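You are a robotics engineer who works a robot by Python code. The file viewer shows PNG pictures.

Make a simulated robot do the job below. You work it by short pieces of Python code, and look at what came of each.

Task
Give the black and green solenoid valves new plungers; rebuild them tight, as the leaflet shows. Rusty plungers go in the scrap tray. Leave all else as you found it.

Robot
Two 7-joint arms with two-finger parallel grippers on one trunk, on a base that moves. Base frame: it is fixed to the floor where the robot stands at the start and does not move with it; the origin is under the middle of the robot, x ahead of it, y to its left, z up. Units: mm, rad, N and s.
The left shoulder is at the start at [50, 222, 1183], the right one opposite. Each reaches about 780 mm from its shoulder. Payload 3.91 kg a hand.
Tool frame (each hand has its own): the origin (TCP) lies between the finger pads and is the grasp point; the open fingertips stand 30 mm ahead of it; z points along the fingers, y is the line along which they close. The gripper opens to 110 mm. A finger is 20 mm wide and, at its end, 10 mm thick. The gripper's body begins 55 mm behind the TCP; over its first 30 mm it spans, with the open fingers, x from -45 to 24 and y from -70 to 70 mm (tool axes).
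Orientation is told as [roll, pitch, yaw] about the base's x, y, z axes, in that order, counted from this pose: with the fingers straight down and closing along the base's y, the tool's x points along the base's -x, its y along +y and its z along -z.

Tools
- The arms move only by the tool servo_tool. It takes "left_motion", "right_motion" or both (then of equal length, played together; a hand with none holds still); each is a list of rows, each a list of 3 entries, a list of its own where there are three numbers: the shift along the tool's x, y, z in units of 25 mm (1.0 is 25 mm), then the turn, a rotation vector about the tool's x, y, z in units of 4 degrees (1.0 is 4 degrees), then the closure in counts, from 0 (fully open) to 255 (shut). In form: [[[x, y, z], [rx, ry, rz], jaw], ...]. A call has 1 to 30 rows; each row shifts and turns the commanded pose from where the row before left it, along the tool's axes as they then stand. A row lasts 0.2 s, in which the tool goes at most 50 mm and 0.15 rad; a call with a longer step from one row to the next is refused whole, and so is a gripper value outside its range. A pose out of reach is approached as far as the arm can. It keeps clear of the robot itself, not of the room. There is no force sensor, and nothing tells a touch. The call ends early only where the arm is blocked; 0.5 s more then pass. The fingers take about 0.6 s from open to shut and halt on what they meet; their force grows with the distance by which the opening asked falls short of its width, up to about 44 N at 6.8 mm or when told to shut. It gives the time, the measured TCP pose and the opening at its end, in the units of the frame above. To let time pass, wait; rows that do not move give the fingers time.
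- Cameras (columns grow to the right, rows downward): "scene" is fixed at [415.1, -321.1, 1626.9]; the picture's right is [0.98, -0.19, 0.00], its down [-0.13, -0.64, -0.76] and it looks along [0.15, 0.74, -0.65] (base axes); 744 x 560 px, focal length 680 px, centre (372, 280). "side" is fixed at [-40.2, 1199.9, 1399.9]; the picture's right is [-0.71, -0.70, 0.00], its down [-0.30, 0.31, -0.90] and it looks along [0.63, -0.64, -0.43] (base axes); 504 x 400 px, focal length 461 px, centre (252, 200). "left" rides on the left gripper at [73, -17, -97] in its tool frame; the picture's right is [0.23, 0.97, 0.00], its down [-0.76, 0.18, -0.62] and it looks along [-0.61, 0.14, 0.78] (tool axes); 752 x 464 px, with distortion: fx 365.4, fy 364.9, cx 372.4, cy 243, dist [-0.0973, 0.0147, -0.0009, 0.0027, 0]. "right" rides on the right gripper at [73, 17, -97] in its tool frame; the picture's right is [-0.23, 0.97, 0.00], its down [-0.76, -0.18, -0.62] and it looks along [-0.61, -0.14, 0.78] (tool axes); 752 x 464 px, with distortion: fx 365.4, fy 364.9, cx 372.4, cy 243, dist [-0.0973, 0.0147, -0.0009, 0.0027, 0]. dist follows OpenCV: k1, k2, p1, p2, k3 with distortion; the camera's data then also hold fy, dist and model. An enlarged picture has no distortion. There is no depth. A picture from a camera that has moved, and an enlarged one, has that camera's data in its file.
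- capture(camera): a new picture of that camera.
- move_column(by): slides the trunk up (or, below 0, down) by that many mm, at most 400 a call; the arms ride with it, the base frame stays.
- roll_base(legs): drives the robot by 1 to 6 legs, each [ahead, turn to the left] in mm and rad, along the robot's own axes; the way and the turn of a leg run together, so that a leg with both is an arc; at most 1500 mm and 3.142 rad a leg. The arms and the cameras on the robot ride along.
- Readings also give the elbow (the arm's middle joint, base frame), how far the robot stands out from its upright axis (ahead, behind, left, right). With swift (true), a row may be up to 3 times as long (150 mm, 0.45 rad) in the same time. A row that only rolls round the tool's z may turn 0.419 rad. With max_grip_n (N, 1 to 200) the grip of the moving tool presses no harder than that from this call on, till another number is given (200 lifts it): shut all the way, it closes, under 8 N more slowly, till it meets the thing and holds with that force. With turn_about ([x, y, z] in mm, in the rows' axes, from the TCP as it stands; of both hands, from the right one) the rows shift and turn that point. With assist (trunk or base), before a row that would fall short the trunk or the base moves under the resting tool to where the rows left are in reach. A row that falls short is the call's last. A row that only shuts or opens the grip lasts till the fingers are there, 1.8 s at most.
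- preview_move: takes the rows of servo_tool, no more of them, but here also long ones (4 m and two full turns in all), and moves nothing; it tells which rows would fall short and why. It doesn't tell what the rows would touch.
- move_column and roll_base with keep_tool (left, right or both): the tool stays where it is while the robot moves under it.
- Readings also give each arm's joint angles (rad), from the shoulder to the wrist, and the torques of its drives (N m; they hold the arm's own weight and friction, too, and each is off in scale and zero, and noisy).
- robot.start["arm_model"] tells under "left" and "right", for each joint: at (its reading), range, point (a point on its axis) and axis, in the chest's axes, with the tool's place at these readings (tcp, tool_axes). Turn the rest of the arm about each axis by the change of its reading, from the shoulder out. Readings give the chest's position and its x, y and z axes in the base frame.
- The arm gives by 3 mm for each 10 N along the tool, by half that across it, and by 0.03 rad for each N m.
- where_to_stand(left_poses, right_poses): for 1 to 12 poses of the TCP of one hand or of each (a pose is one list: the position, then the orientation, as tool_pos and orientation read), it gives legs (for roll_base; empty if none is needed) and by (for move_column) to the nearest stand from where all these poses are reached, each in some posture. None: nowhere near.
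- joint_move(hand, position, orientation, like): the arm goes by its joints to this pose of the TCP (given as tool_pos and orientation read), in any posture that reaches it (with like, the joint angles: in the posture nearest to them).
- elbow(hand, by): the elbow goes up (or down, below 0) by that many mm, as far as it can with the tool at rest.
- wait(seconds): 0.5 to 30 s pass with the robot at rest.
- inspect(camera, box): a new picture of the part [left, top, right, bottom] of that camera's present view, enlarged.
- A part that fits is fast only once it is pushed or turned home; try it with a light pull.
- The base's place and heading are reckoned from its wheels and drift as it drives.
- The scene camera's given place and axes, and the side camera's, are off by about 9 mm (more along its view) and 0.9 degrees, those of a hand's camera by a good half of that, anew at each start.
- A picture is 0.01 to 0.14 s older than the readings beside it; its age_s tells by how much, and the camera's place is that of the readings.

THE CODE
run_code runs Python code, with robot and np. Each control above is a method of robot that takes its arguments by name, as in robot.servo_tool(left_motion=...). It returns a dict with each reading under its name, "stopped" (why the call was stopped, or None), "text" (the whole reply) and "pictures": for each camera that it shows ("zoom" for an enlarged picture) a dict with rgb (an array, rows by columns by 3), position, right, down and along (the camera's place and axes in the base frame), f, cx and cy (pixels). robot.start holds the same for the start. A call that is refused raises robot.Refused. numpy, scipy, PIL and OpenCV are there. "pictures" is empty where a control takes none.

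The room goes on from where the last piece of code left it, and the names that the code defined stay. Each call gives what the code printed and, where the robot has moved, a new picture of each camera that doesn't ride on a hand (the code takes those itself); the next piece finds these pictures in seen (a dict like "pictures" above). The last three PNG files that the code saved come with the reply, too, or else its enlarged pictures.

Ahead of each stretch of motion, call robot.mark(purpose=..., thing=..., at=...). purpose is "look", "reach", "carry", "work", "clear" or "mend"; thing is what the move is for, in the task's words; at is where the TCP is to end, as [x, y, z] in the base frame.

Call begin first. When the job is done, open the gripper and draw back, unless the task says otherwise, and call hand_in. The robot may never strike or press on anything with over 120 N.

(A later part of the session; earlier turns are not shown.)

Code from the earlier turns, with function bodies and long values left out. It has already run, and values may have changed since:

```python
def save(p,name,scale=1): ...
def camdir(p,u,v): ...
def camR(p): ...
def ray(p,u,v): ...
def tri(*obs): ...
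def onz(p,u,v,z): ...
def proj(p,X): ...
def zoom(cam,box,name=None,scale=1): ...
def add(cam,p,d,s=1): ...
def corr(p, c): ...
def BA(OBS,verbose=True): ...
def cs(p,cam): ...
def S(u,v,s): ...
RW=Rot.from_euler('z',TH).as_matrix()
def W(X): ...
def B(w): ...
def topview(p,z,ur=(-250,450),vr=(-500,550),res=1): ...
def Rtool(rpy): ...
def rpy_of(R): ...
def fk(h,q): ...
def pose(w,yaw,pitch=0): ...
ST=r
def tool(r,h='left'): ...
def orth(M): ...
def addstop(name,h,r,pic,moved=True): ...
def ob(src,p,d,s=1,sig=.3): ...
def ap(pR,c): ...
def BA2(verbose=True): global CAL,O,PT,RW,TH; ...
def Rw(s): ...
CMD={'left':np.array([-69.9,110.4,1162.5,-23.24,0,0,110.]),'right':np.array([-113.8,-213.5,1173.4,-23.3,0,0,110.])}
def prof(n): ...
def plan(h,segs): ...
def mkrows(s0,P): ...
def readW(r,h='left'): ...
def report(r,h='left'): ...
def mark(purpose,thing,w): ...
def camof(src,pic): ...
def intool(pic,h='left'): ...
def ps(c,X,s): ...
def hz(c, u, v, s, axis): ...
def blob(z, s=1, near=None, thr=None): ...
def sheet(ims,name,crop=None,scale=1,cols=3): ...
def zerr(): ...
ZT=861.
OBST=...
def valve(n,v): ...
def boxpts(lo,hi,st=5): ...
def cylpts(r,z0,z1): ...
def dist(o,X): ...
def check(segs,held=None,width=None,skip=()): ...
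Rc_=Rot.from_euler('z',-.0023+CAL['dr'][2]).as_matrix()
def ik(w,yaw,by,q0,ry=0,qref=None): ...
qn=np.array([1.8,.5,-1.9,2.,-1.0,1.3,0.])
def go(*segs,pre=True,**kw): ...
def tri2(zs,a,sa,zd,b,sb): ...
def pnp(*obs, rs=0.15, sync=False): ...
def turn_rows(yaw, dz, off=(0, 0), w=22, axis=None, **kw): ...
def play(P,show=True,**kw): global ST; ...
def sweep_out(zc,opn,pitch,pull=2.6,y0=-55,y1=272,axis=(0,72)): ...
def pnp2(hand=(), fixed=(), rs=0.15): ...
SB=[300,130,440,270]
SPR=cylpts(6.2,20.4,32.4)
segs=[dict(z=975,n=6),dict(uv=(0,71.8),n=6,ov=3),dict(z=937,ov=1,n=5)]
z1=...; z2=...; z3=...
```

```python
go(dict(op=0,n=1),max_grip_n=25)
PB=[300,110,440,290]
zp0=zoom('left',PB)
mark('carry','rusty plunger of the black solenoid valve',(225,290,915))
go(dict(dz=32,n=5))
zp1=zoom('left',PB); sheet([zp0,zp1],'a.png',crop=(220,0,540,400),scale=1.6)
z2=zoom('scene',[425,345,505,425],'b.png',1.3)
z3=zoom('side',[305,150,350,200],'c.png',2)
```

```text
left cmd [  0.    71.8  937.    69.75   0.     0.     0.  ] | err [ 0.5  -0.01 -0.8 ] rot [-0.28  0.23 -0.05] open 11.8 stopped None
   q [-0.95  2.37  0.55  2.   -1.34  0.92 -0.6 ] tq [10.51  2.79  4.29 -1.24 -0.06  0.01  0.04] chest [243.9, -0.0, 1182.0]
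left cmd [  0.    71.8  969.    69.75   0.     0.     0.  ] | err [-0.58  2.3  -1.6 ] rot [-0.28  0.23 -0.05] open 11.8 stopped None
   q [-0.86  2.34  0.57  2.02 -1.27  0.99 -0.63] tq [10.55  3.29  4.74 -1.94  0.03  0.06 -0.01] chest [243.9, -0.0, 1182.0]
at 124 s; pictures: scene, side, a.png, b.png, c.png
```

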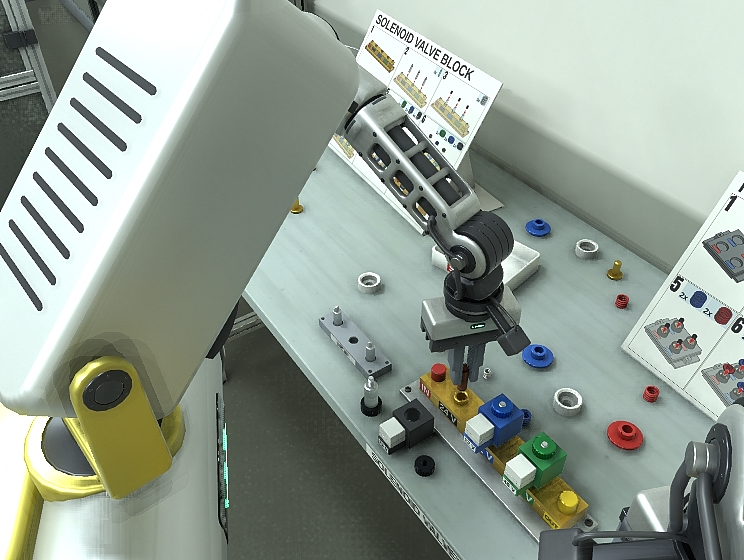

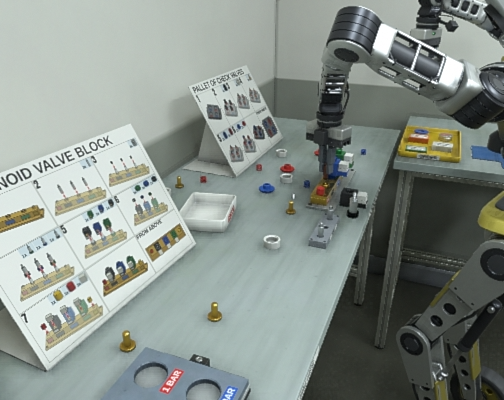

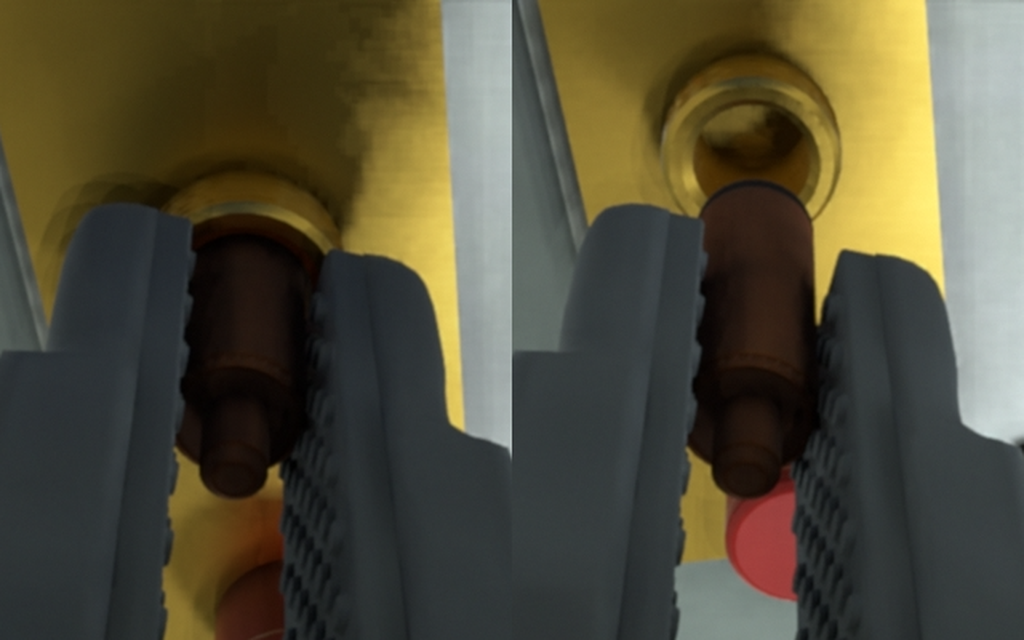

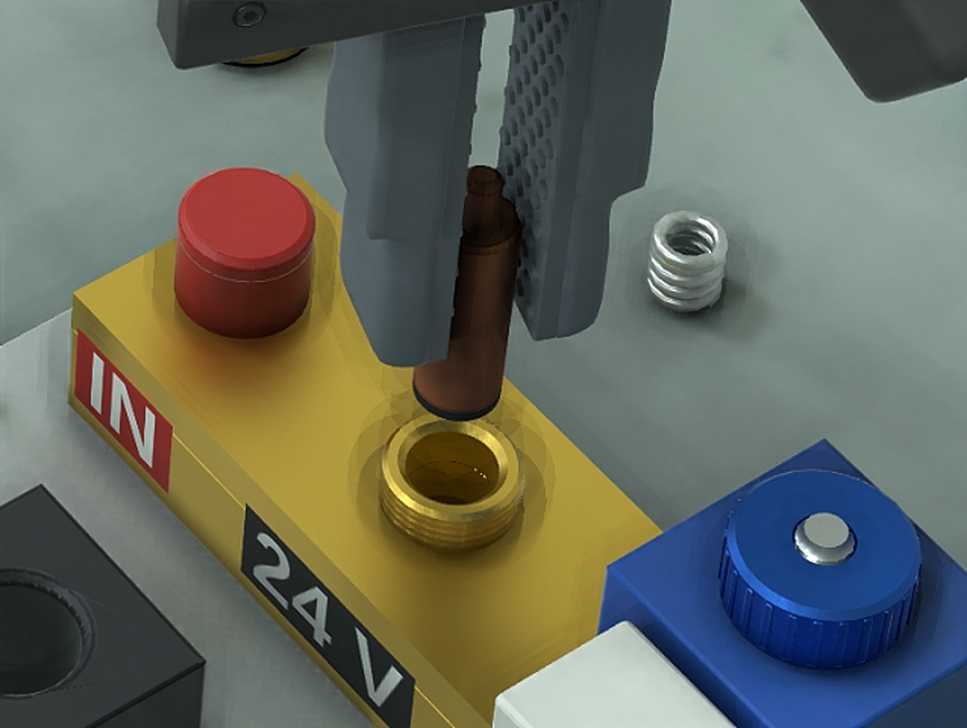

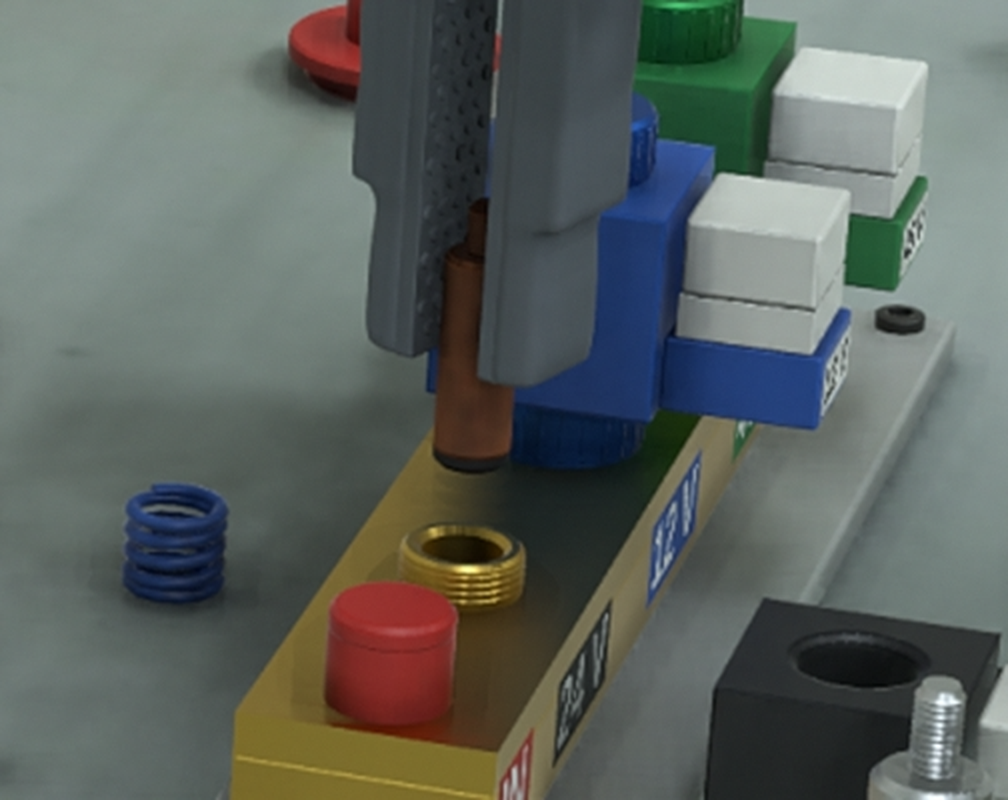

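```python
c=camof('side',z3); print([ps(c,(0,72,z),2) for z in(902,918,933,965)])
tri2(z2,(457,393),1.3,z3,(472,457),2); 
SPp=onz(camof('scene',z2),*S(690,236,1.3),873); print('spring parked',SPp)
def fkW(q):
    p,R,pts=fk('left',q); f=lambda a: W(Rc_@a+[245.5,0,1183.4]); return f(p),RW.T@Rc_@R,f(pts[3])
qc=np.array(ST['left_joint angles'])
for w in [(228,285,1000),(120,200,1050)]:
    qt,e,m=ik(w,70,0,qn); print(w,qt,e)
    for f in np.linspace(0,1,9):
        p,R,el=fkW(qc+(qt-qc)*f); print('  ',p,'tilt %.0f'%np.degrees(np.arccos(-R[2,2])),'elbow',el)
for tl in (0,-15,-25):
    s=CMD['left'].copy()
    P=plan('left',[dict(z=990,n=2),dict(uv=(225,285),ry=tl,yaw=30,n=14),dict(z=915,n=5)])
    print(tl,robot.preview_move(left_motion=mkrows(s,P))['text'])
```

```text
[array([462.42, 547.  ]), array([468.59, 460.22]), array([474.44, 377.99]), array([487.12, 199.72])]
tri [ -0.57  71.91 918.61] [0.05 0.05]
spring parked [ 78.86 104.1  873.  ]
(228, 285, 1000) [ 1.67  0.94 -1.77  0.72 -1.44  1.53 -1.74] 8.040532413175238e-05
   [ -0.61  72.12 968.31] tilt 0 elbow [ -83.89  303.18 1311.03]
   [  84.06  185.55 1016.01] tilt 9 elbow [-132.39  364.78 1320.15]
   [ 112.52  297.42 1034.42] tilt 11 elbow [-174.75  414.1  1296.71]
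   [ 110.93  374.72 1010.64] tilt 10 elbow [-198.41  444.24 1250.75]
   [107.46 401.24 961.23] tilt 10 elbow [-196.88  451.66 1198.07]
   [117.66 383.39 915.67] tilt 12 elbow [-171.51  436.96 1155.9 ]
   [144.38 343.19 898.58] tilt 13 elbow [-130.92  404.63 1138.3 ]
   [184.03 304.97 924.01] tilt 9 elbow [ -88.52  361.79 1152.64]
code57:11: RuntimeWarning: invalid value encountered in arccos
  p,R,el=fkW(qc+(qt-qc)*f); print('  ',p,'tilt %.0f'%np.degrees(np.arccos(-R[2,2])),'elbow',el)
   [ 228.  285. 1000.] tilt nan elbow [ -58.82  316.39 1198.08]
(120, 200, 1050) [ 1.95  1.18 -1.89  1.54 -1.43  1.61 -1.18] 0.00011583975637988829
   [ -0.61  72.12 968.31] tilt 0 elbow [ -83.89  303.18 1311.03]
   [  54.81  171.85 1015.81] tilt 7 elbow [-135.64  360.54 1329.93]
   [  68.01  256.04 1038.65] tilt 9 elbow [-182.86  409.29 1315.37]
   [  62.46  305.29 1030.28] tilt 8 elbow [-212.46  442.69 1276.74]
   [  58.39  312.91 1005.01] tilt 9 elbow [-217.41  457.08 1229.4 ]
   [ 64.05 287.44 983.78] tilt 12 elbow [-198.67  452.82 1190.31]
   [ 78.36 247.5  981.24] tilt 13 elbow [-164.67  434.   1173.34]
   [  97.96  213.28 1002.84] tilt 9 elbow [-128.71  407.24 1185.61]
   [ 120.  200. 1050.] tilt nan elbow [-105.29  379.87 1225.88]
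0 left hand would fall short: row 18, 19, 20 (row 18: joint 1 at its end (1 is at the shoulder); short by 8.0 mm and 0.0 rad; another posture of the arm reaches the last pose; with assist the robot looks for a place from which the rows are in reach)
-15 every row is in reach
-25 every row is in reach
at 124 s; pictures: scene, side
```

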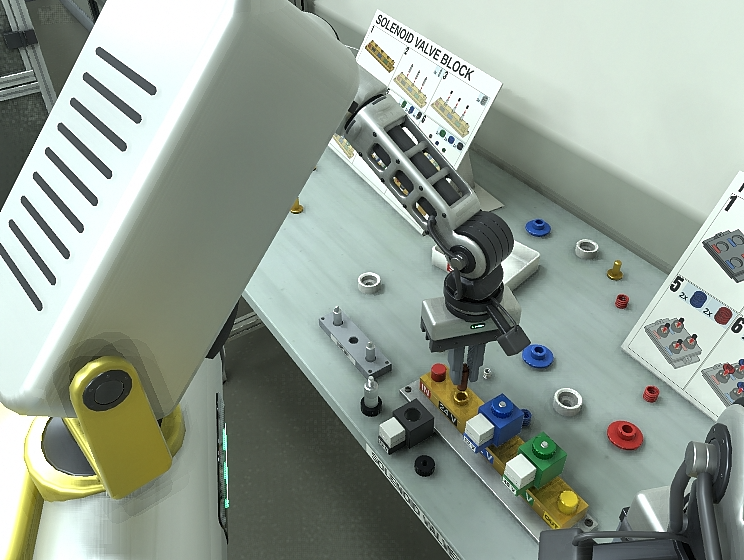

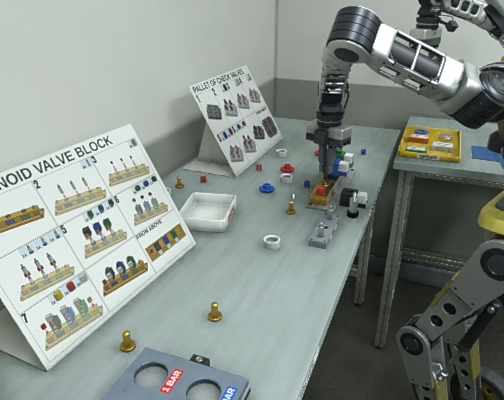

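```python
s0_=robot.start['pictures']
tri2(s0_['scene'],(421,236),1,s0_['side'],(197,241),1); tri2(s0_['scene'],(504,84),1,s0_['side'],(130,125),1)
OBST.pop('kplunger'); OBST['leaflet']=('b',(205,420,ZT),(430,800,1150))
PL=cylpts(6.5,4,51)
segs=[dict(z=985,n=3),dict(uv=(226,296),n=12,ov=2),dict(ry=-15,yaw=35,n=11,ov=12),dict(z=917,ov=3,n=7)]
if check(segs,held=PL,width=13)>3:
    go(*segs)
    z1=zoom('left',[250,60,500,330],'a.png',1.3)
    z2=zoom('scene',[420,205,560,310],'b.png',1.3)
    z3=zoom('side',[165,170,255,245],'c.png',1.8)
```

```text
tri [203.25 426.45 869.33] [2.94 2.94]
tri [ 357.58  419.09 1123.41] [0.93 0.93]
rows 17 max step 35.4 4.3 near: {}
left cmd [226. 296. 917.  35.   0. -15.   0.] | err [ 0.25  1.04 -1.4 ] rot [-0.11 -0.23 -0.02] open 11.8 stopped None
   q [-1.17  2.32  0.31  1.07 -0.99  0.81 -2.17] tq [12.66  4.39  2.85 -3.91 -0.22 -0.07  0.05] chest [243.9, -1.3, 1183.1]
at 127 s; pictures: scene, side, a.png, b.png, c.png
```

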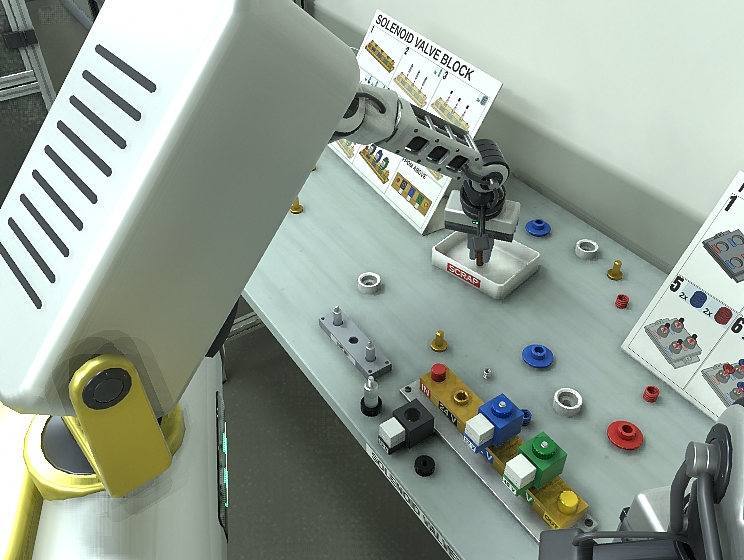

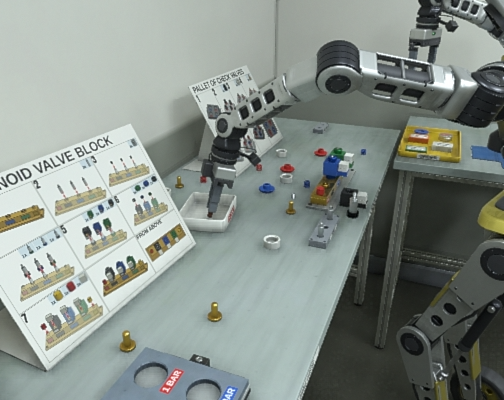

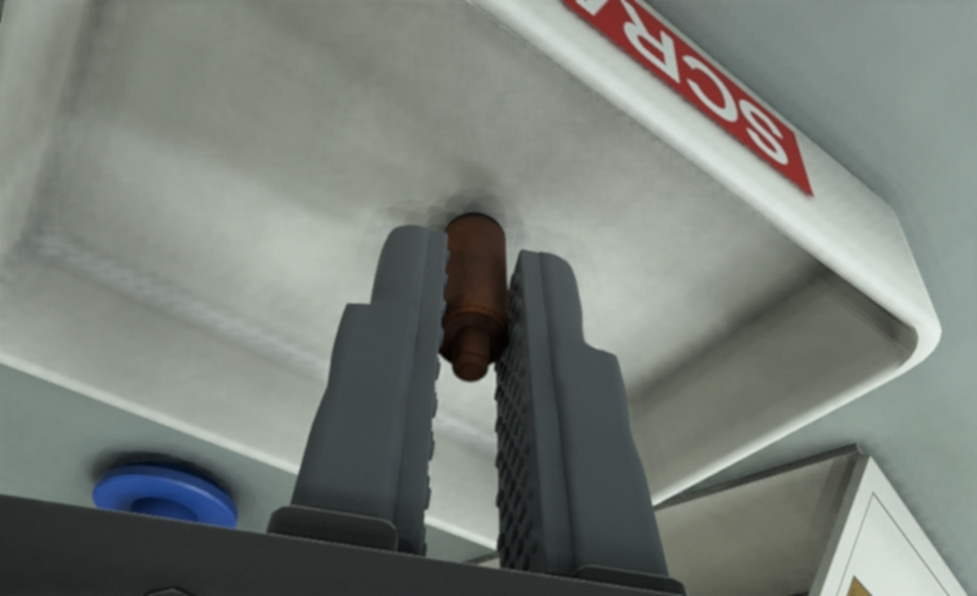

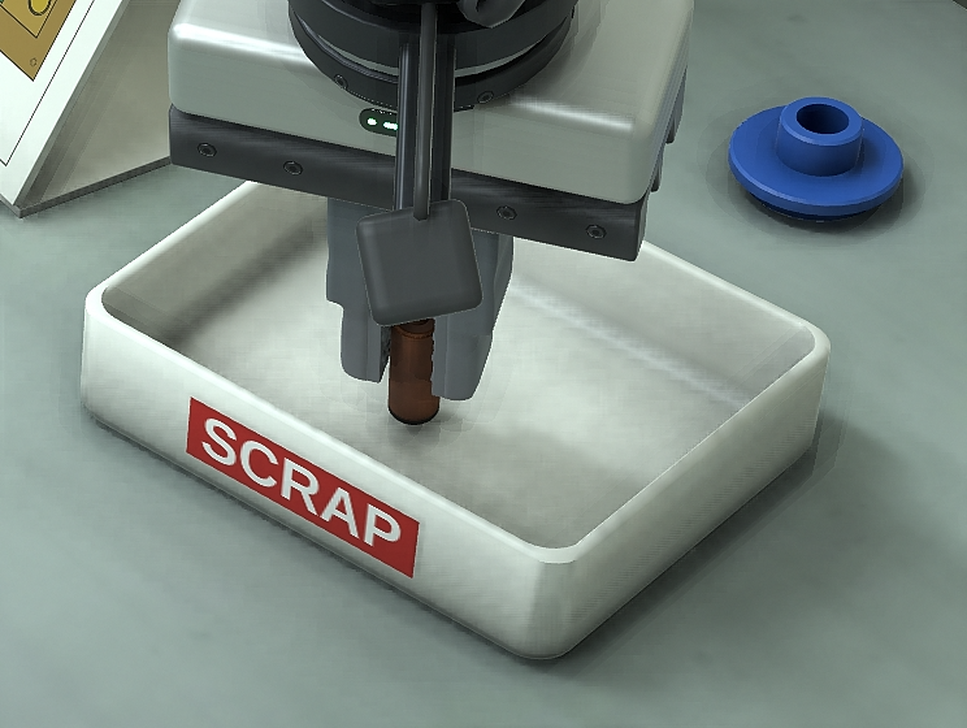

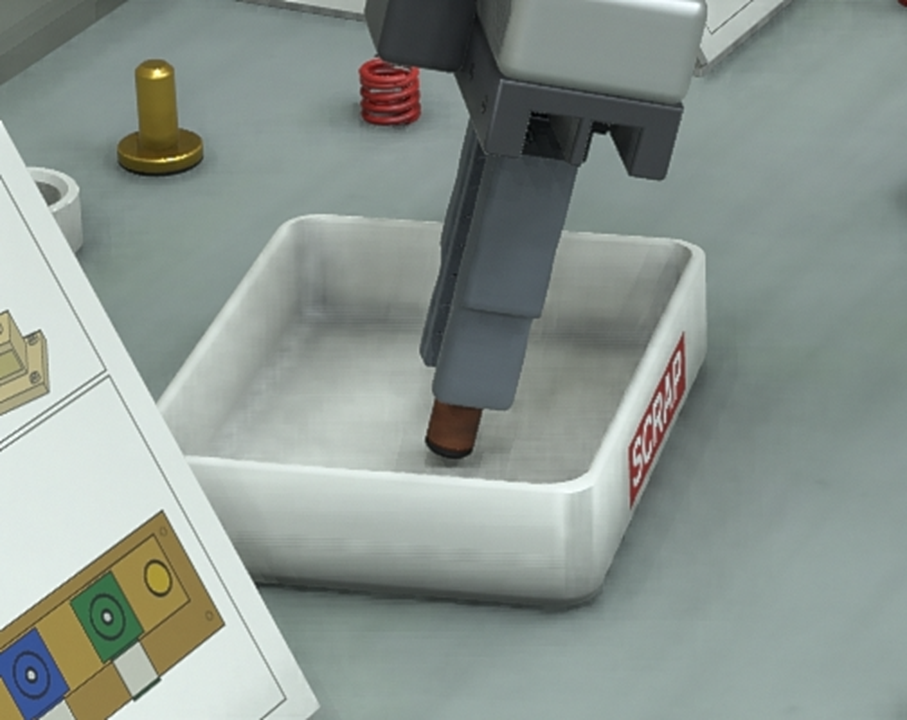

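```python
go(dict(z=915.3,n=1),dict(op=26,n=1),show=False)
mark('reach','new plunger',(-50.2,310.3,915))
segs=[dict(z=985,du=-14,dv=-10,n=5),dict(uv=(-50.2,310.3),n=12,ov=2),dict(ry=0,yaw=69.75,op=24,n=10,ov=12),dict(z=950,ov=3,n=5)]
if check(segs)>3:
    go(*segs)
    z1=zoom('left',[270,40,470,250],'a.png',1.4)
    z2=zoom('scene',[305,275,385,355],'b.png',1.3)
    z3=zoom('side',[300,195,350,255],'c.png',1.8)
```

```text
rows 17 max step 29.3 5.0 near: {('fing', 'n2'): 10.4}
left cmd [-50.2  310.3  950.    69.75   0.     0.    24.  ] | err [-0.27 -0.28 -3.4 ] rot [-0.22 -0.1  -0.22] open 24.6 stopped None
   q [-0.1   2.31 -0.69  2.18 -1.13  0.59 -1.4 ] tq [ 4.86  8.87  2.64 -1.86  0.    0.05  0.01] chest [244.4, 0.1, 1181.9]
at 132 s; pictures: scene, side, a.png, b.png, c.png
```

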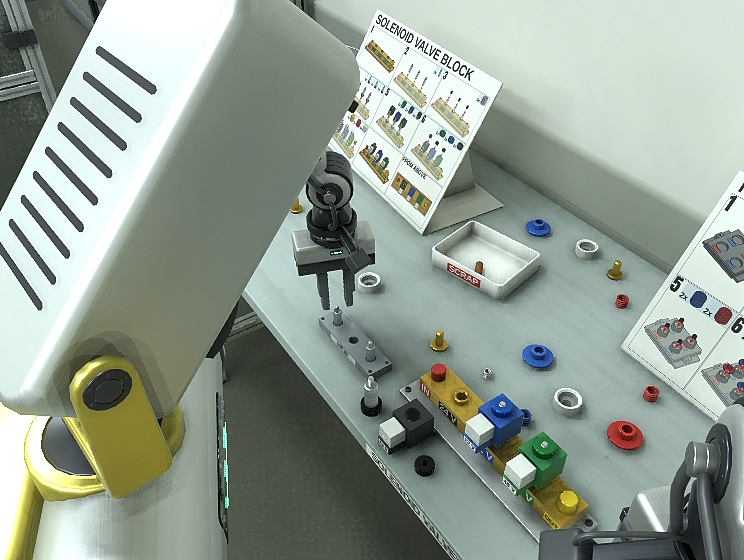

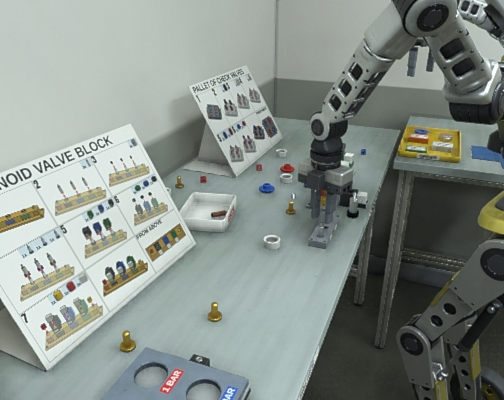

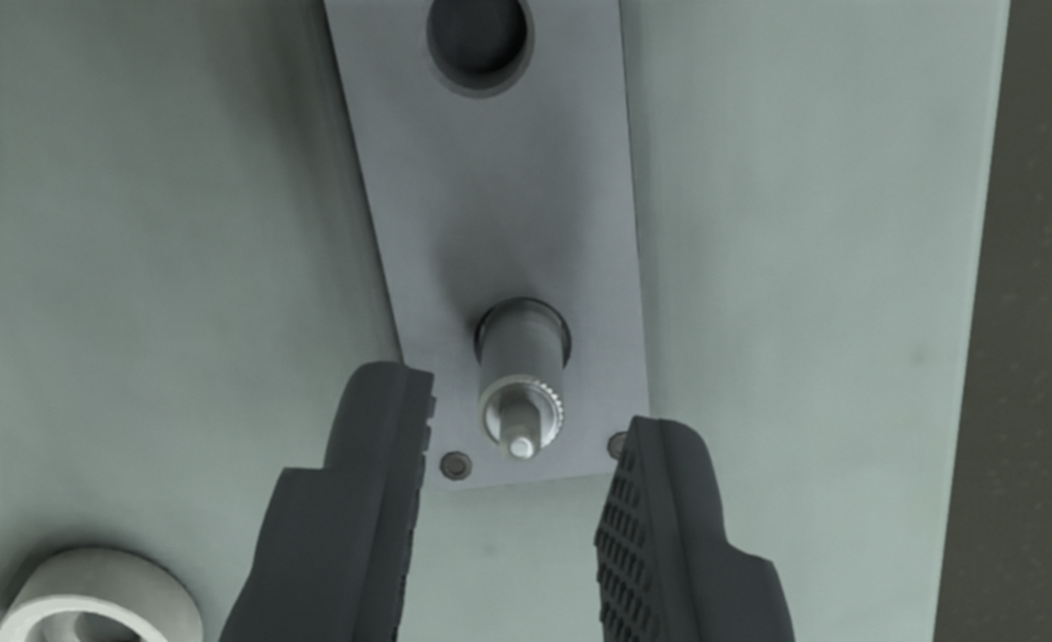

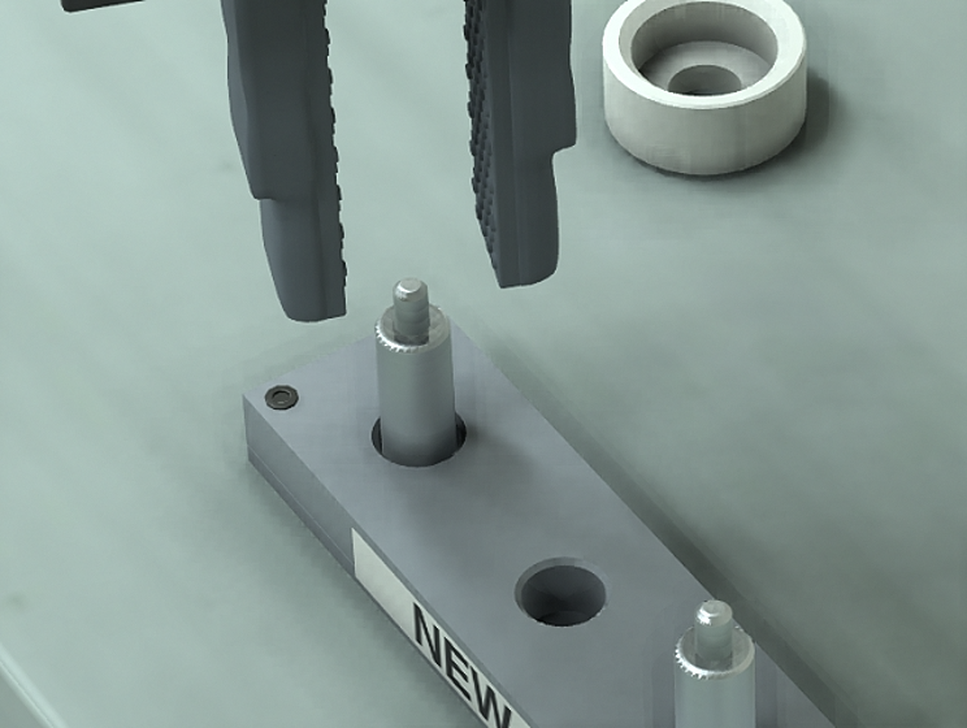

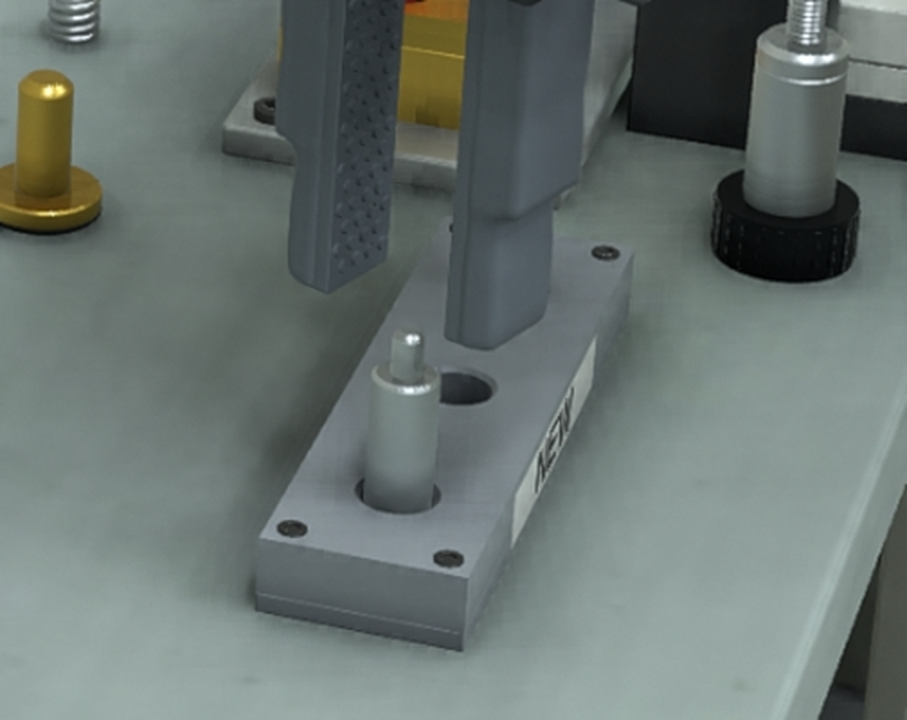

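```python
N2=tri2(z2,(409,286),1.3,z3,(408,335),1.8)
T=pnp2([(z1,1.4,{tuple(N2):(521,449),'r4':(456,466),'hole':(480,37)})],[('scene',z2,1.3,{(1,-1):(499,288),(1,1):(346,315)}),('side',z3,1.8,{(-1,-1):(329,293),(-1,1):(444,340)})])
print(onz(intool(z1),*S(521,449,1.4),T[2]-N2[2]))
```

```text
tri [-49.83 311.01 910.71] [0.14 0.14]
true [-50.32 308.97 947.61  69.49  -0.26   0.22] off [-0.12 -1.33 -2.39 -0.26 -0.26  0.22] res [0.11 0.28 0.08 0.37 0.17 0.29 0.21]
[-2.26  0.54 36.9 ]
at 132 s; pictures: none, as the robot has not moved
```

```python
OFF=np.array([-.3,-1.6,-2.2])   # true minus commanded here
go(dict(uv=(N2[0]-OFF[0],N2[1]-OFF[1]),z=914.7-OFF[2],op=20,n=4))
za=zoom('left',PB); print(onz(intool(za),*S(0,0,1),4) if 0 else '')
sheet([zp0,za],'a.png',crop=(220,0,540,400),scale=1.6)
```

```text
left cmd [-49.53 312.61 916.9   69.75   0.     0.    20.  ] | err [ 1.24 -0.8  -3.1 ] rot [-0.2  -0.05 -0.22] open 20.5 stopped None
   q [-0.22  2.25 -0.66  2.14 -1.22  0.52 -1.32] tq [ 4.59  8.69  2.61 -1.4  -0.07 -0.05  0.06] chest [244.4, 0.0, 1181.9]
at 133 s; pictures: scene, side, a.png
```

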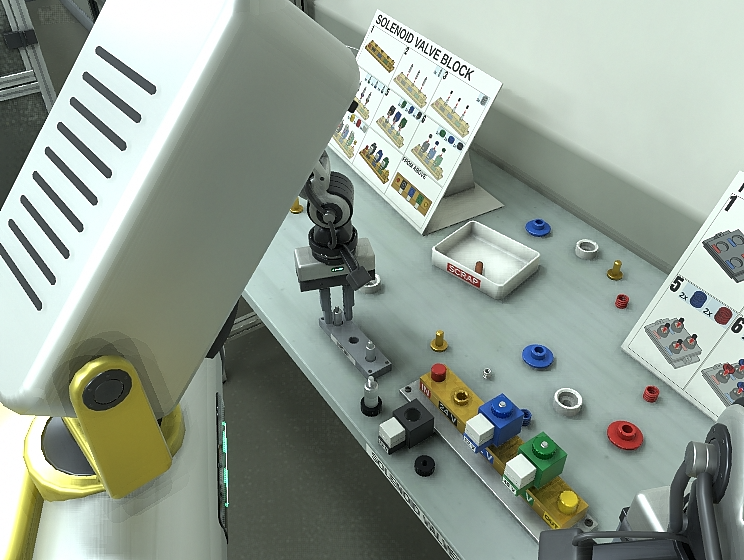

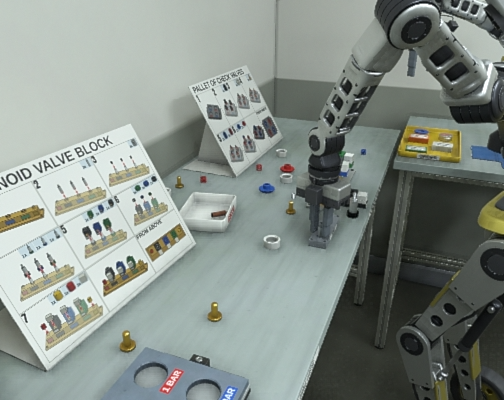

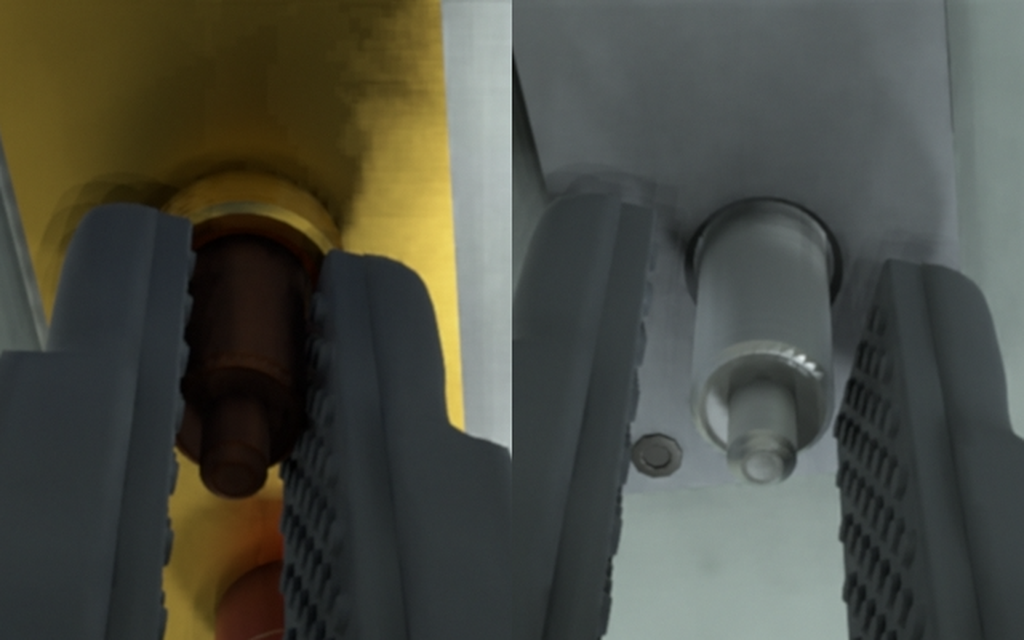

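```python
go(dict(du=-1.1,dv=-.3,n=2),dict(op=0,n=1),max_grip_n=25)
za=zoom('left',PB)
mark('carry','new plunger',(0,72,937))
OBST.pop('n2')
segs=[dict(z=985,n=6),dict(uv=(0,71.8),n=10,ov=2),dict(z=958,ov=2,n=5)]
if check(segs,held=PL,width=13,skip=('rack',))>3:
    go(*segs)
    zb=zoom('left',PB); sheet([zp1,za,zb],'a.png',crop=(240,0,520,400),scale=1.4)
    z2=zoom('scene',[440,365,490,415],'b.png',1.3)
    z3=zoom('side',[312,165,342,198],'c.png',2)
```

```text
left cmd [-50.63 312.31 916.9   69.75   0.     0.     0.  ] | err [ 0.28  0.27 -3.5 ] rot [-0.22 -0.1  -0.22] open 11.7 stopped None
   q [-0.22  2.25 -0.67  2.15 -1.23  0.51 -1.32] tq [ 5.18  9.04  2.41 -1.36 -0.02  0.02  0.02] chest [244.4, 0.1, 1181.9]
rows 17 max step 35.1 0.0 near: {('held', 'kboss'): 5.0}
left cmd [  0.    71.8  958.    69.75   0.     0.     0.  ] | err [-0.28 -1.31 -0.8 ] rot [-0.33 -0.06 -0.1 ] open 11.7 stopped None
   q [-0.87  2.37  0.54  2.02 -1.28  0.94 -0.62] tq [10.28  3.26  4.21 -1.6  -0.09 -0.04  0.03] chest [244.4, 0.4, 1182.1]
at 139 s; pictures: scene, side, a.png, b.png, c.png
```

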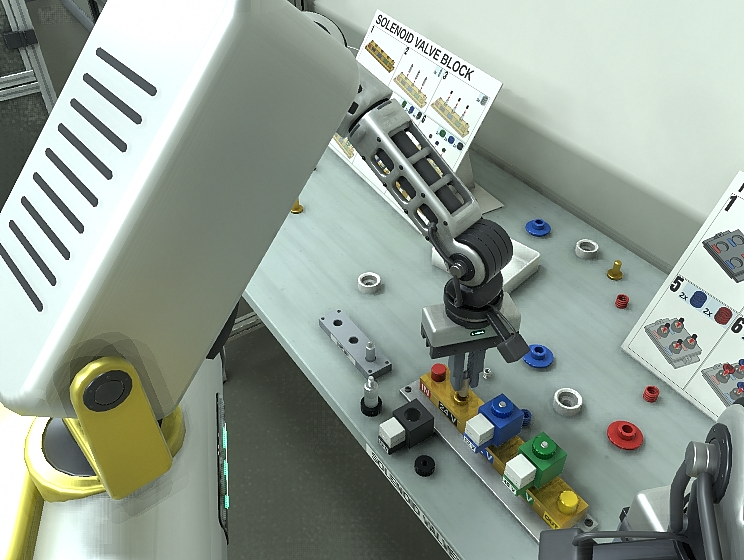

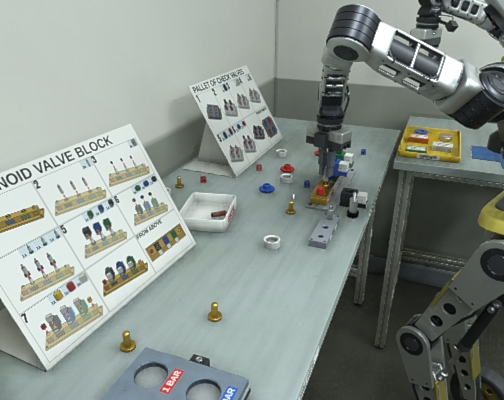

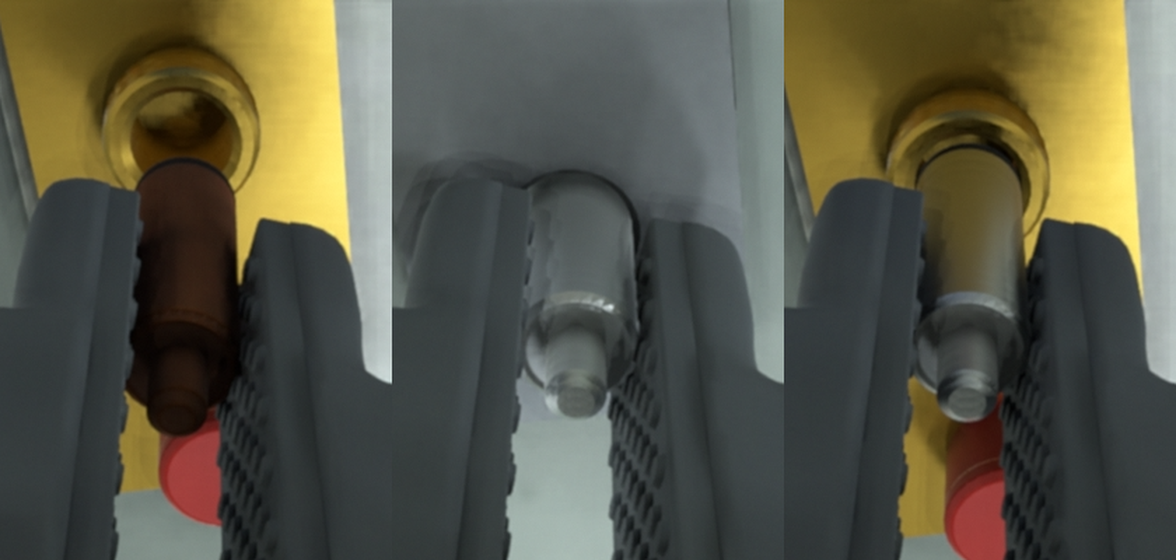

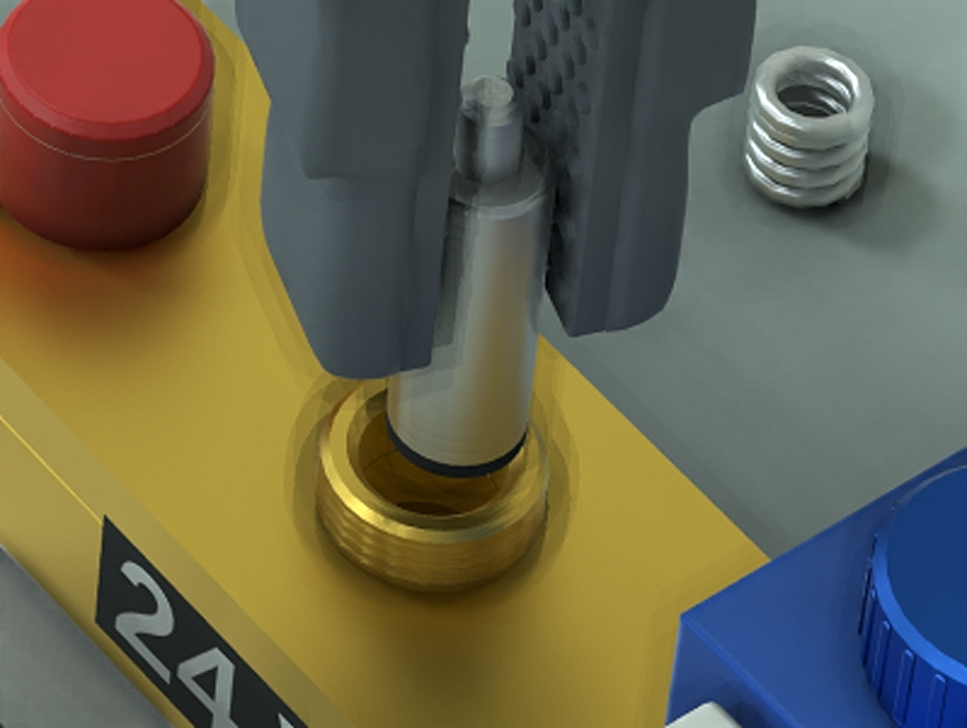

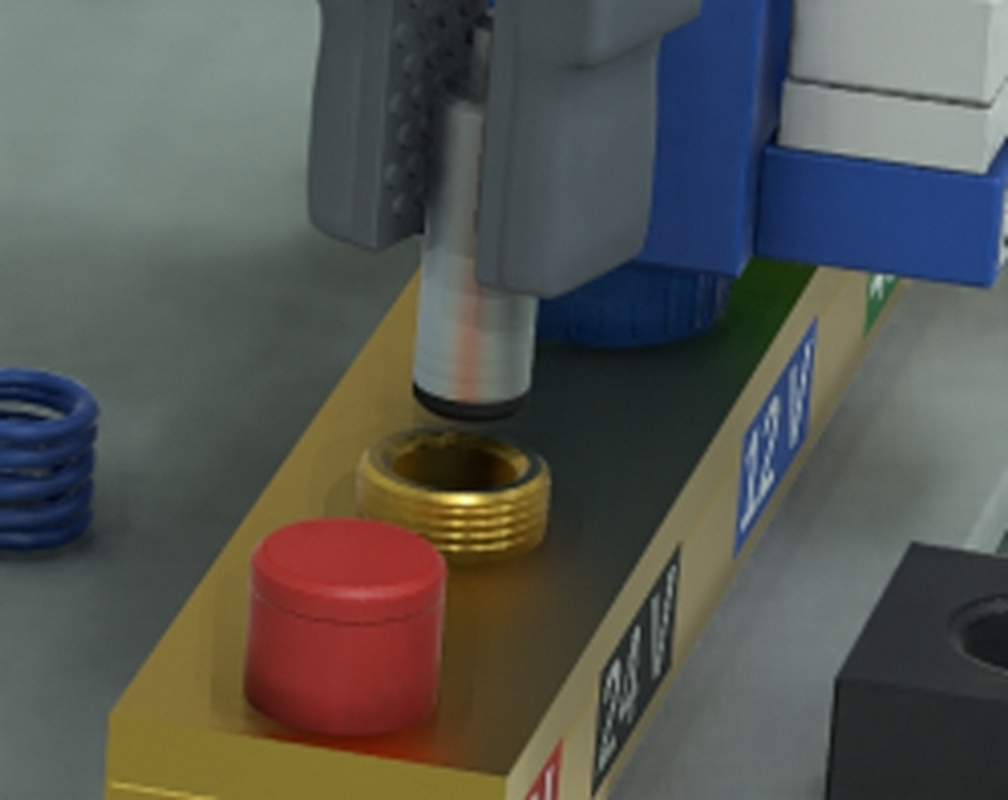

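```python
def axis2(zs,a,sa,zd,b,sb):
    # a,b: pairs of silhouette pixels of a vertical cylinder; returns its axis (u,v)
    A=[];r=[]
    for cam,pic,pp,sc in(('scene',zs,a,sa),('side',zd,b,sb)):
        c=camof(cam,pic); ds=[]
        for p in pp:
            o,d=ray(c,*S(*p,sc)); ds.append(d[:2]/np.linalg.norm(d[:2]))
        d=np.mean(ds,0); d/=np.linalg.norm(d); n=np.array([-d[1],d[0]]); A.append(n); r.append(n@o[:2])
    return np.linalg.solve(A,r)
pa=axis2(z2,[(387,408),(529,420)],1.3,z3,[(413,382),(531,388)],2)
ba=axis2(z2,[(318,455),(549,470)],1.3,z3,[(357,490),(550,495)],2)
print(pa,ba,pa-ba)
pt_=tri2(z2,(490,93),1.3,z3,(488,22),2)
```

```text
[-0.75 68.44] [-0.17 71.46] [-0.59 -3.02]
tri [ -0.16  69.57 954.14] [0.32 0.32]
at 139 s; pictures: none, as the robot has not moved
```

```python
go(dict(du=.25,dv=2.0,ry=-1.2,dz=-3.5,n=3))
z2=zoom('scene',[440,365,490,415],'b.png',1.3)
z3=zoom('side',[312,165,342,198],'c.png',2)
zb=zoom('left',PB); sheet([zb],'a.png',crop=(240,0,520,300),scale=2.4)
```

```text
left cmd [  0.25  73.8  954.5   69.75   0.    -1.2    0.  ] | err [ 0.    1.25 -2.2 ] rot [-0.67  0.   -0.22] open 11.7 stopped None
   q [-0.87  2.38  0.52  2.03 -1.3   0.93 -0.61] tq [10.83  2.61  4.18 -1.41 -0.11  0.05  0.03] chest [244.5, 0.4, 1182.2]
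at 139 s; pictures: scene, side, b.png, c.png, a.png
```

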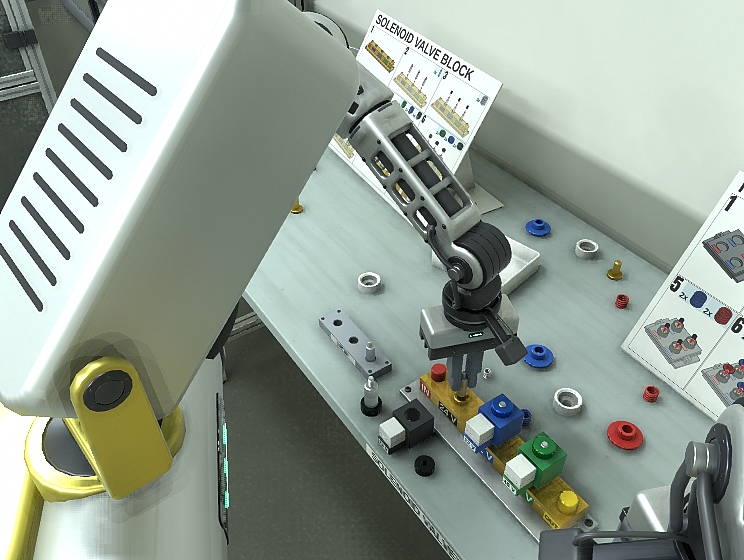

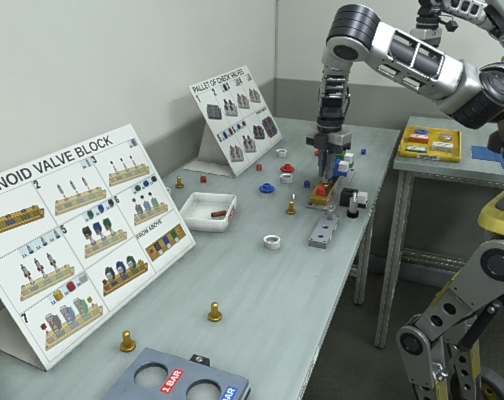

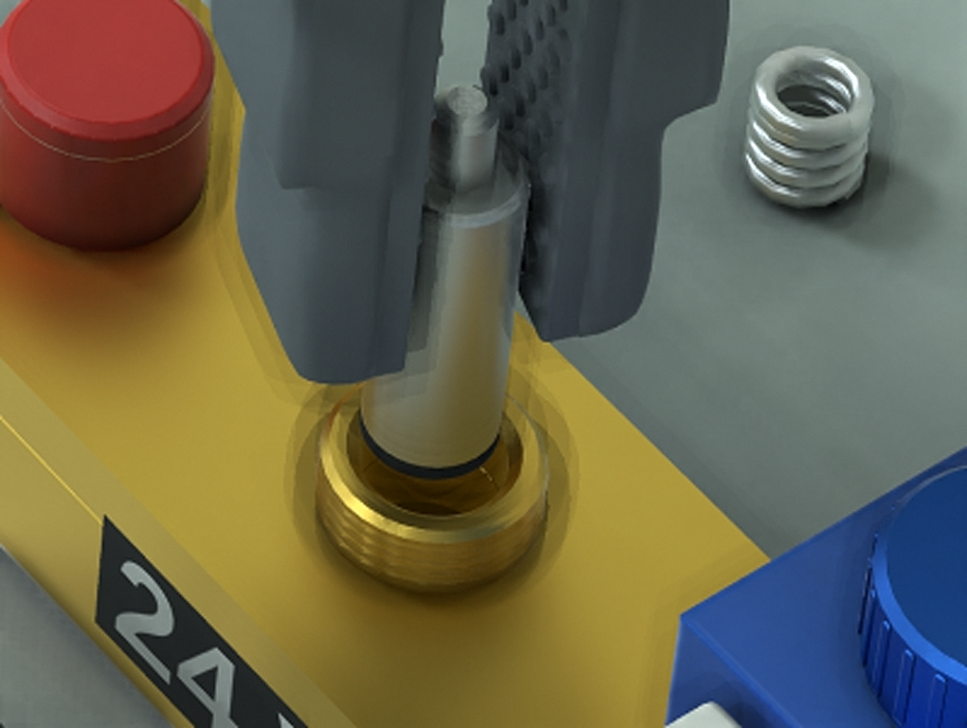

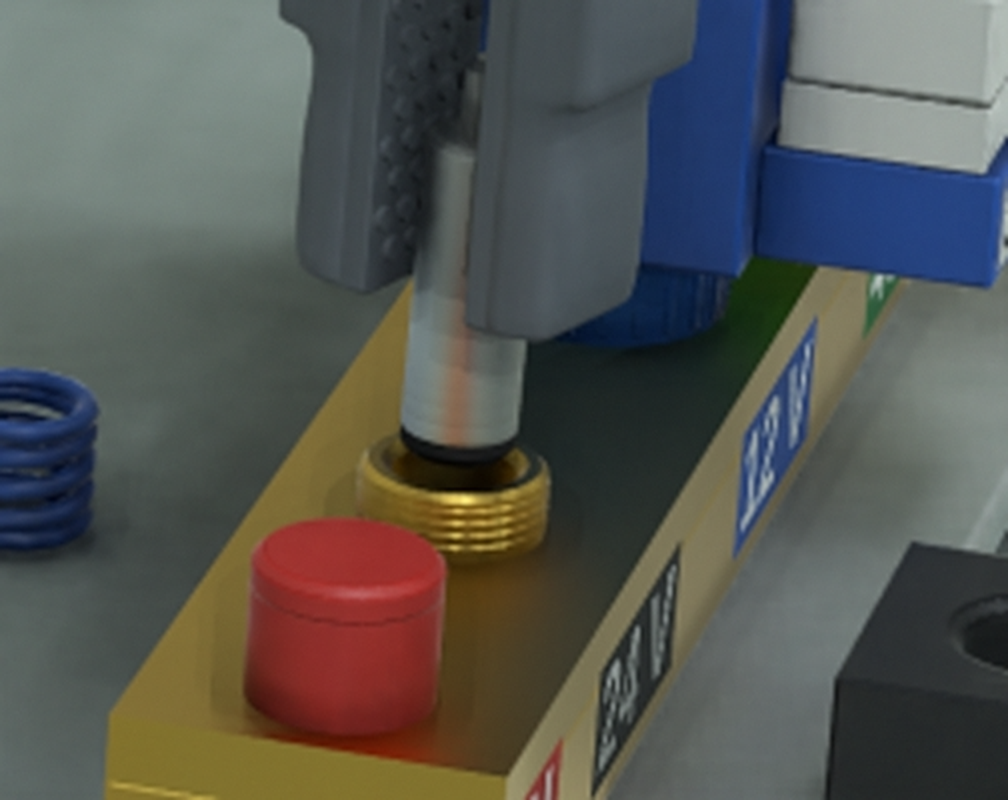

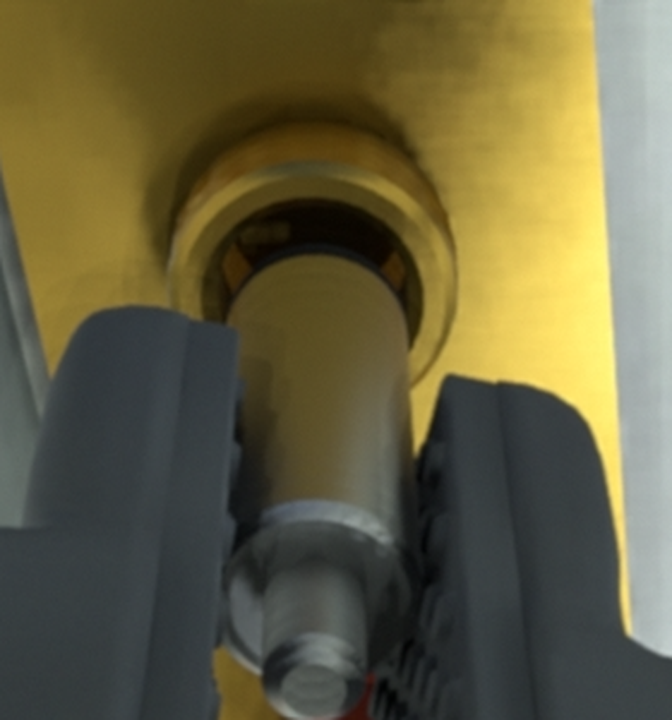

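```python
pa=axis2(z2,[(361,410),(503,422)],1.3,z3,[(401,425),(519,431)],2); e=pa-ba; print(e)
pt_=tri2(z2,(465,103),1.3,z3,(478,68),2)
if np.linalg.norm(e)<1.5:
    go(dict(du=-e[0]*.8,dv=-e[1]*.8,n=2),dict(dz=-9,n=4,ov=1))
    print(zerr())
    z2=zoom('scene',[440,365,490,415],'b.png',1.3)
    z3=zoom('side',[312,165,342,198],'c.png',2)
    zb=zoom('left',PB); sheet([zb],'a.png',crop=(240,0,520,330),scale=2.4)
```

```text
[-0.34  0.53]
tri [ -0.05  72.68 949.83] [0.29 0.29]
left cmd [  0.52  73.37 945.5   69.75   0.    -1.2    0.  ] | err [-0.28 -0.39  0.2 ] rot [-0.67  0.   -0.22] open 11.7 stopped None
   q [-0.89  2.39  0.52  2.02 -1.31  0.91 -0.6 ] tq [ 9.95  2.85  3.97 -1.53 -0.15 -0.05  0.06] chest [244.4, 0.3, 1182.2]
(np.float64(0.20000000000004547), np.float64(1.4353896154952963))
at 141 s; pictures: scene, side, b.png, c.png, a.png
```

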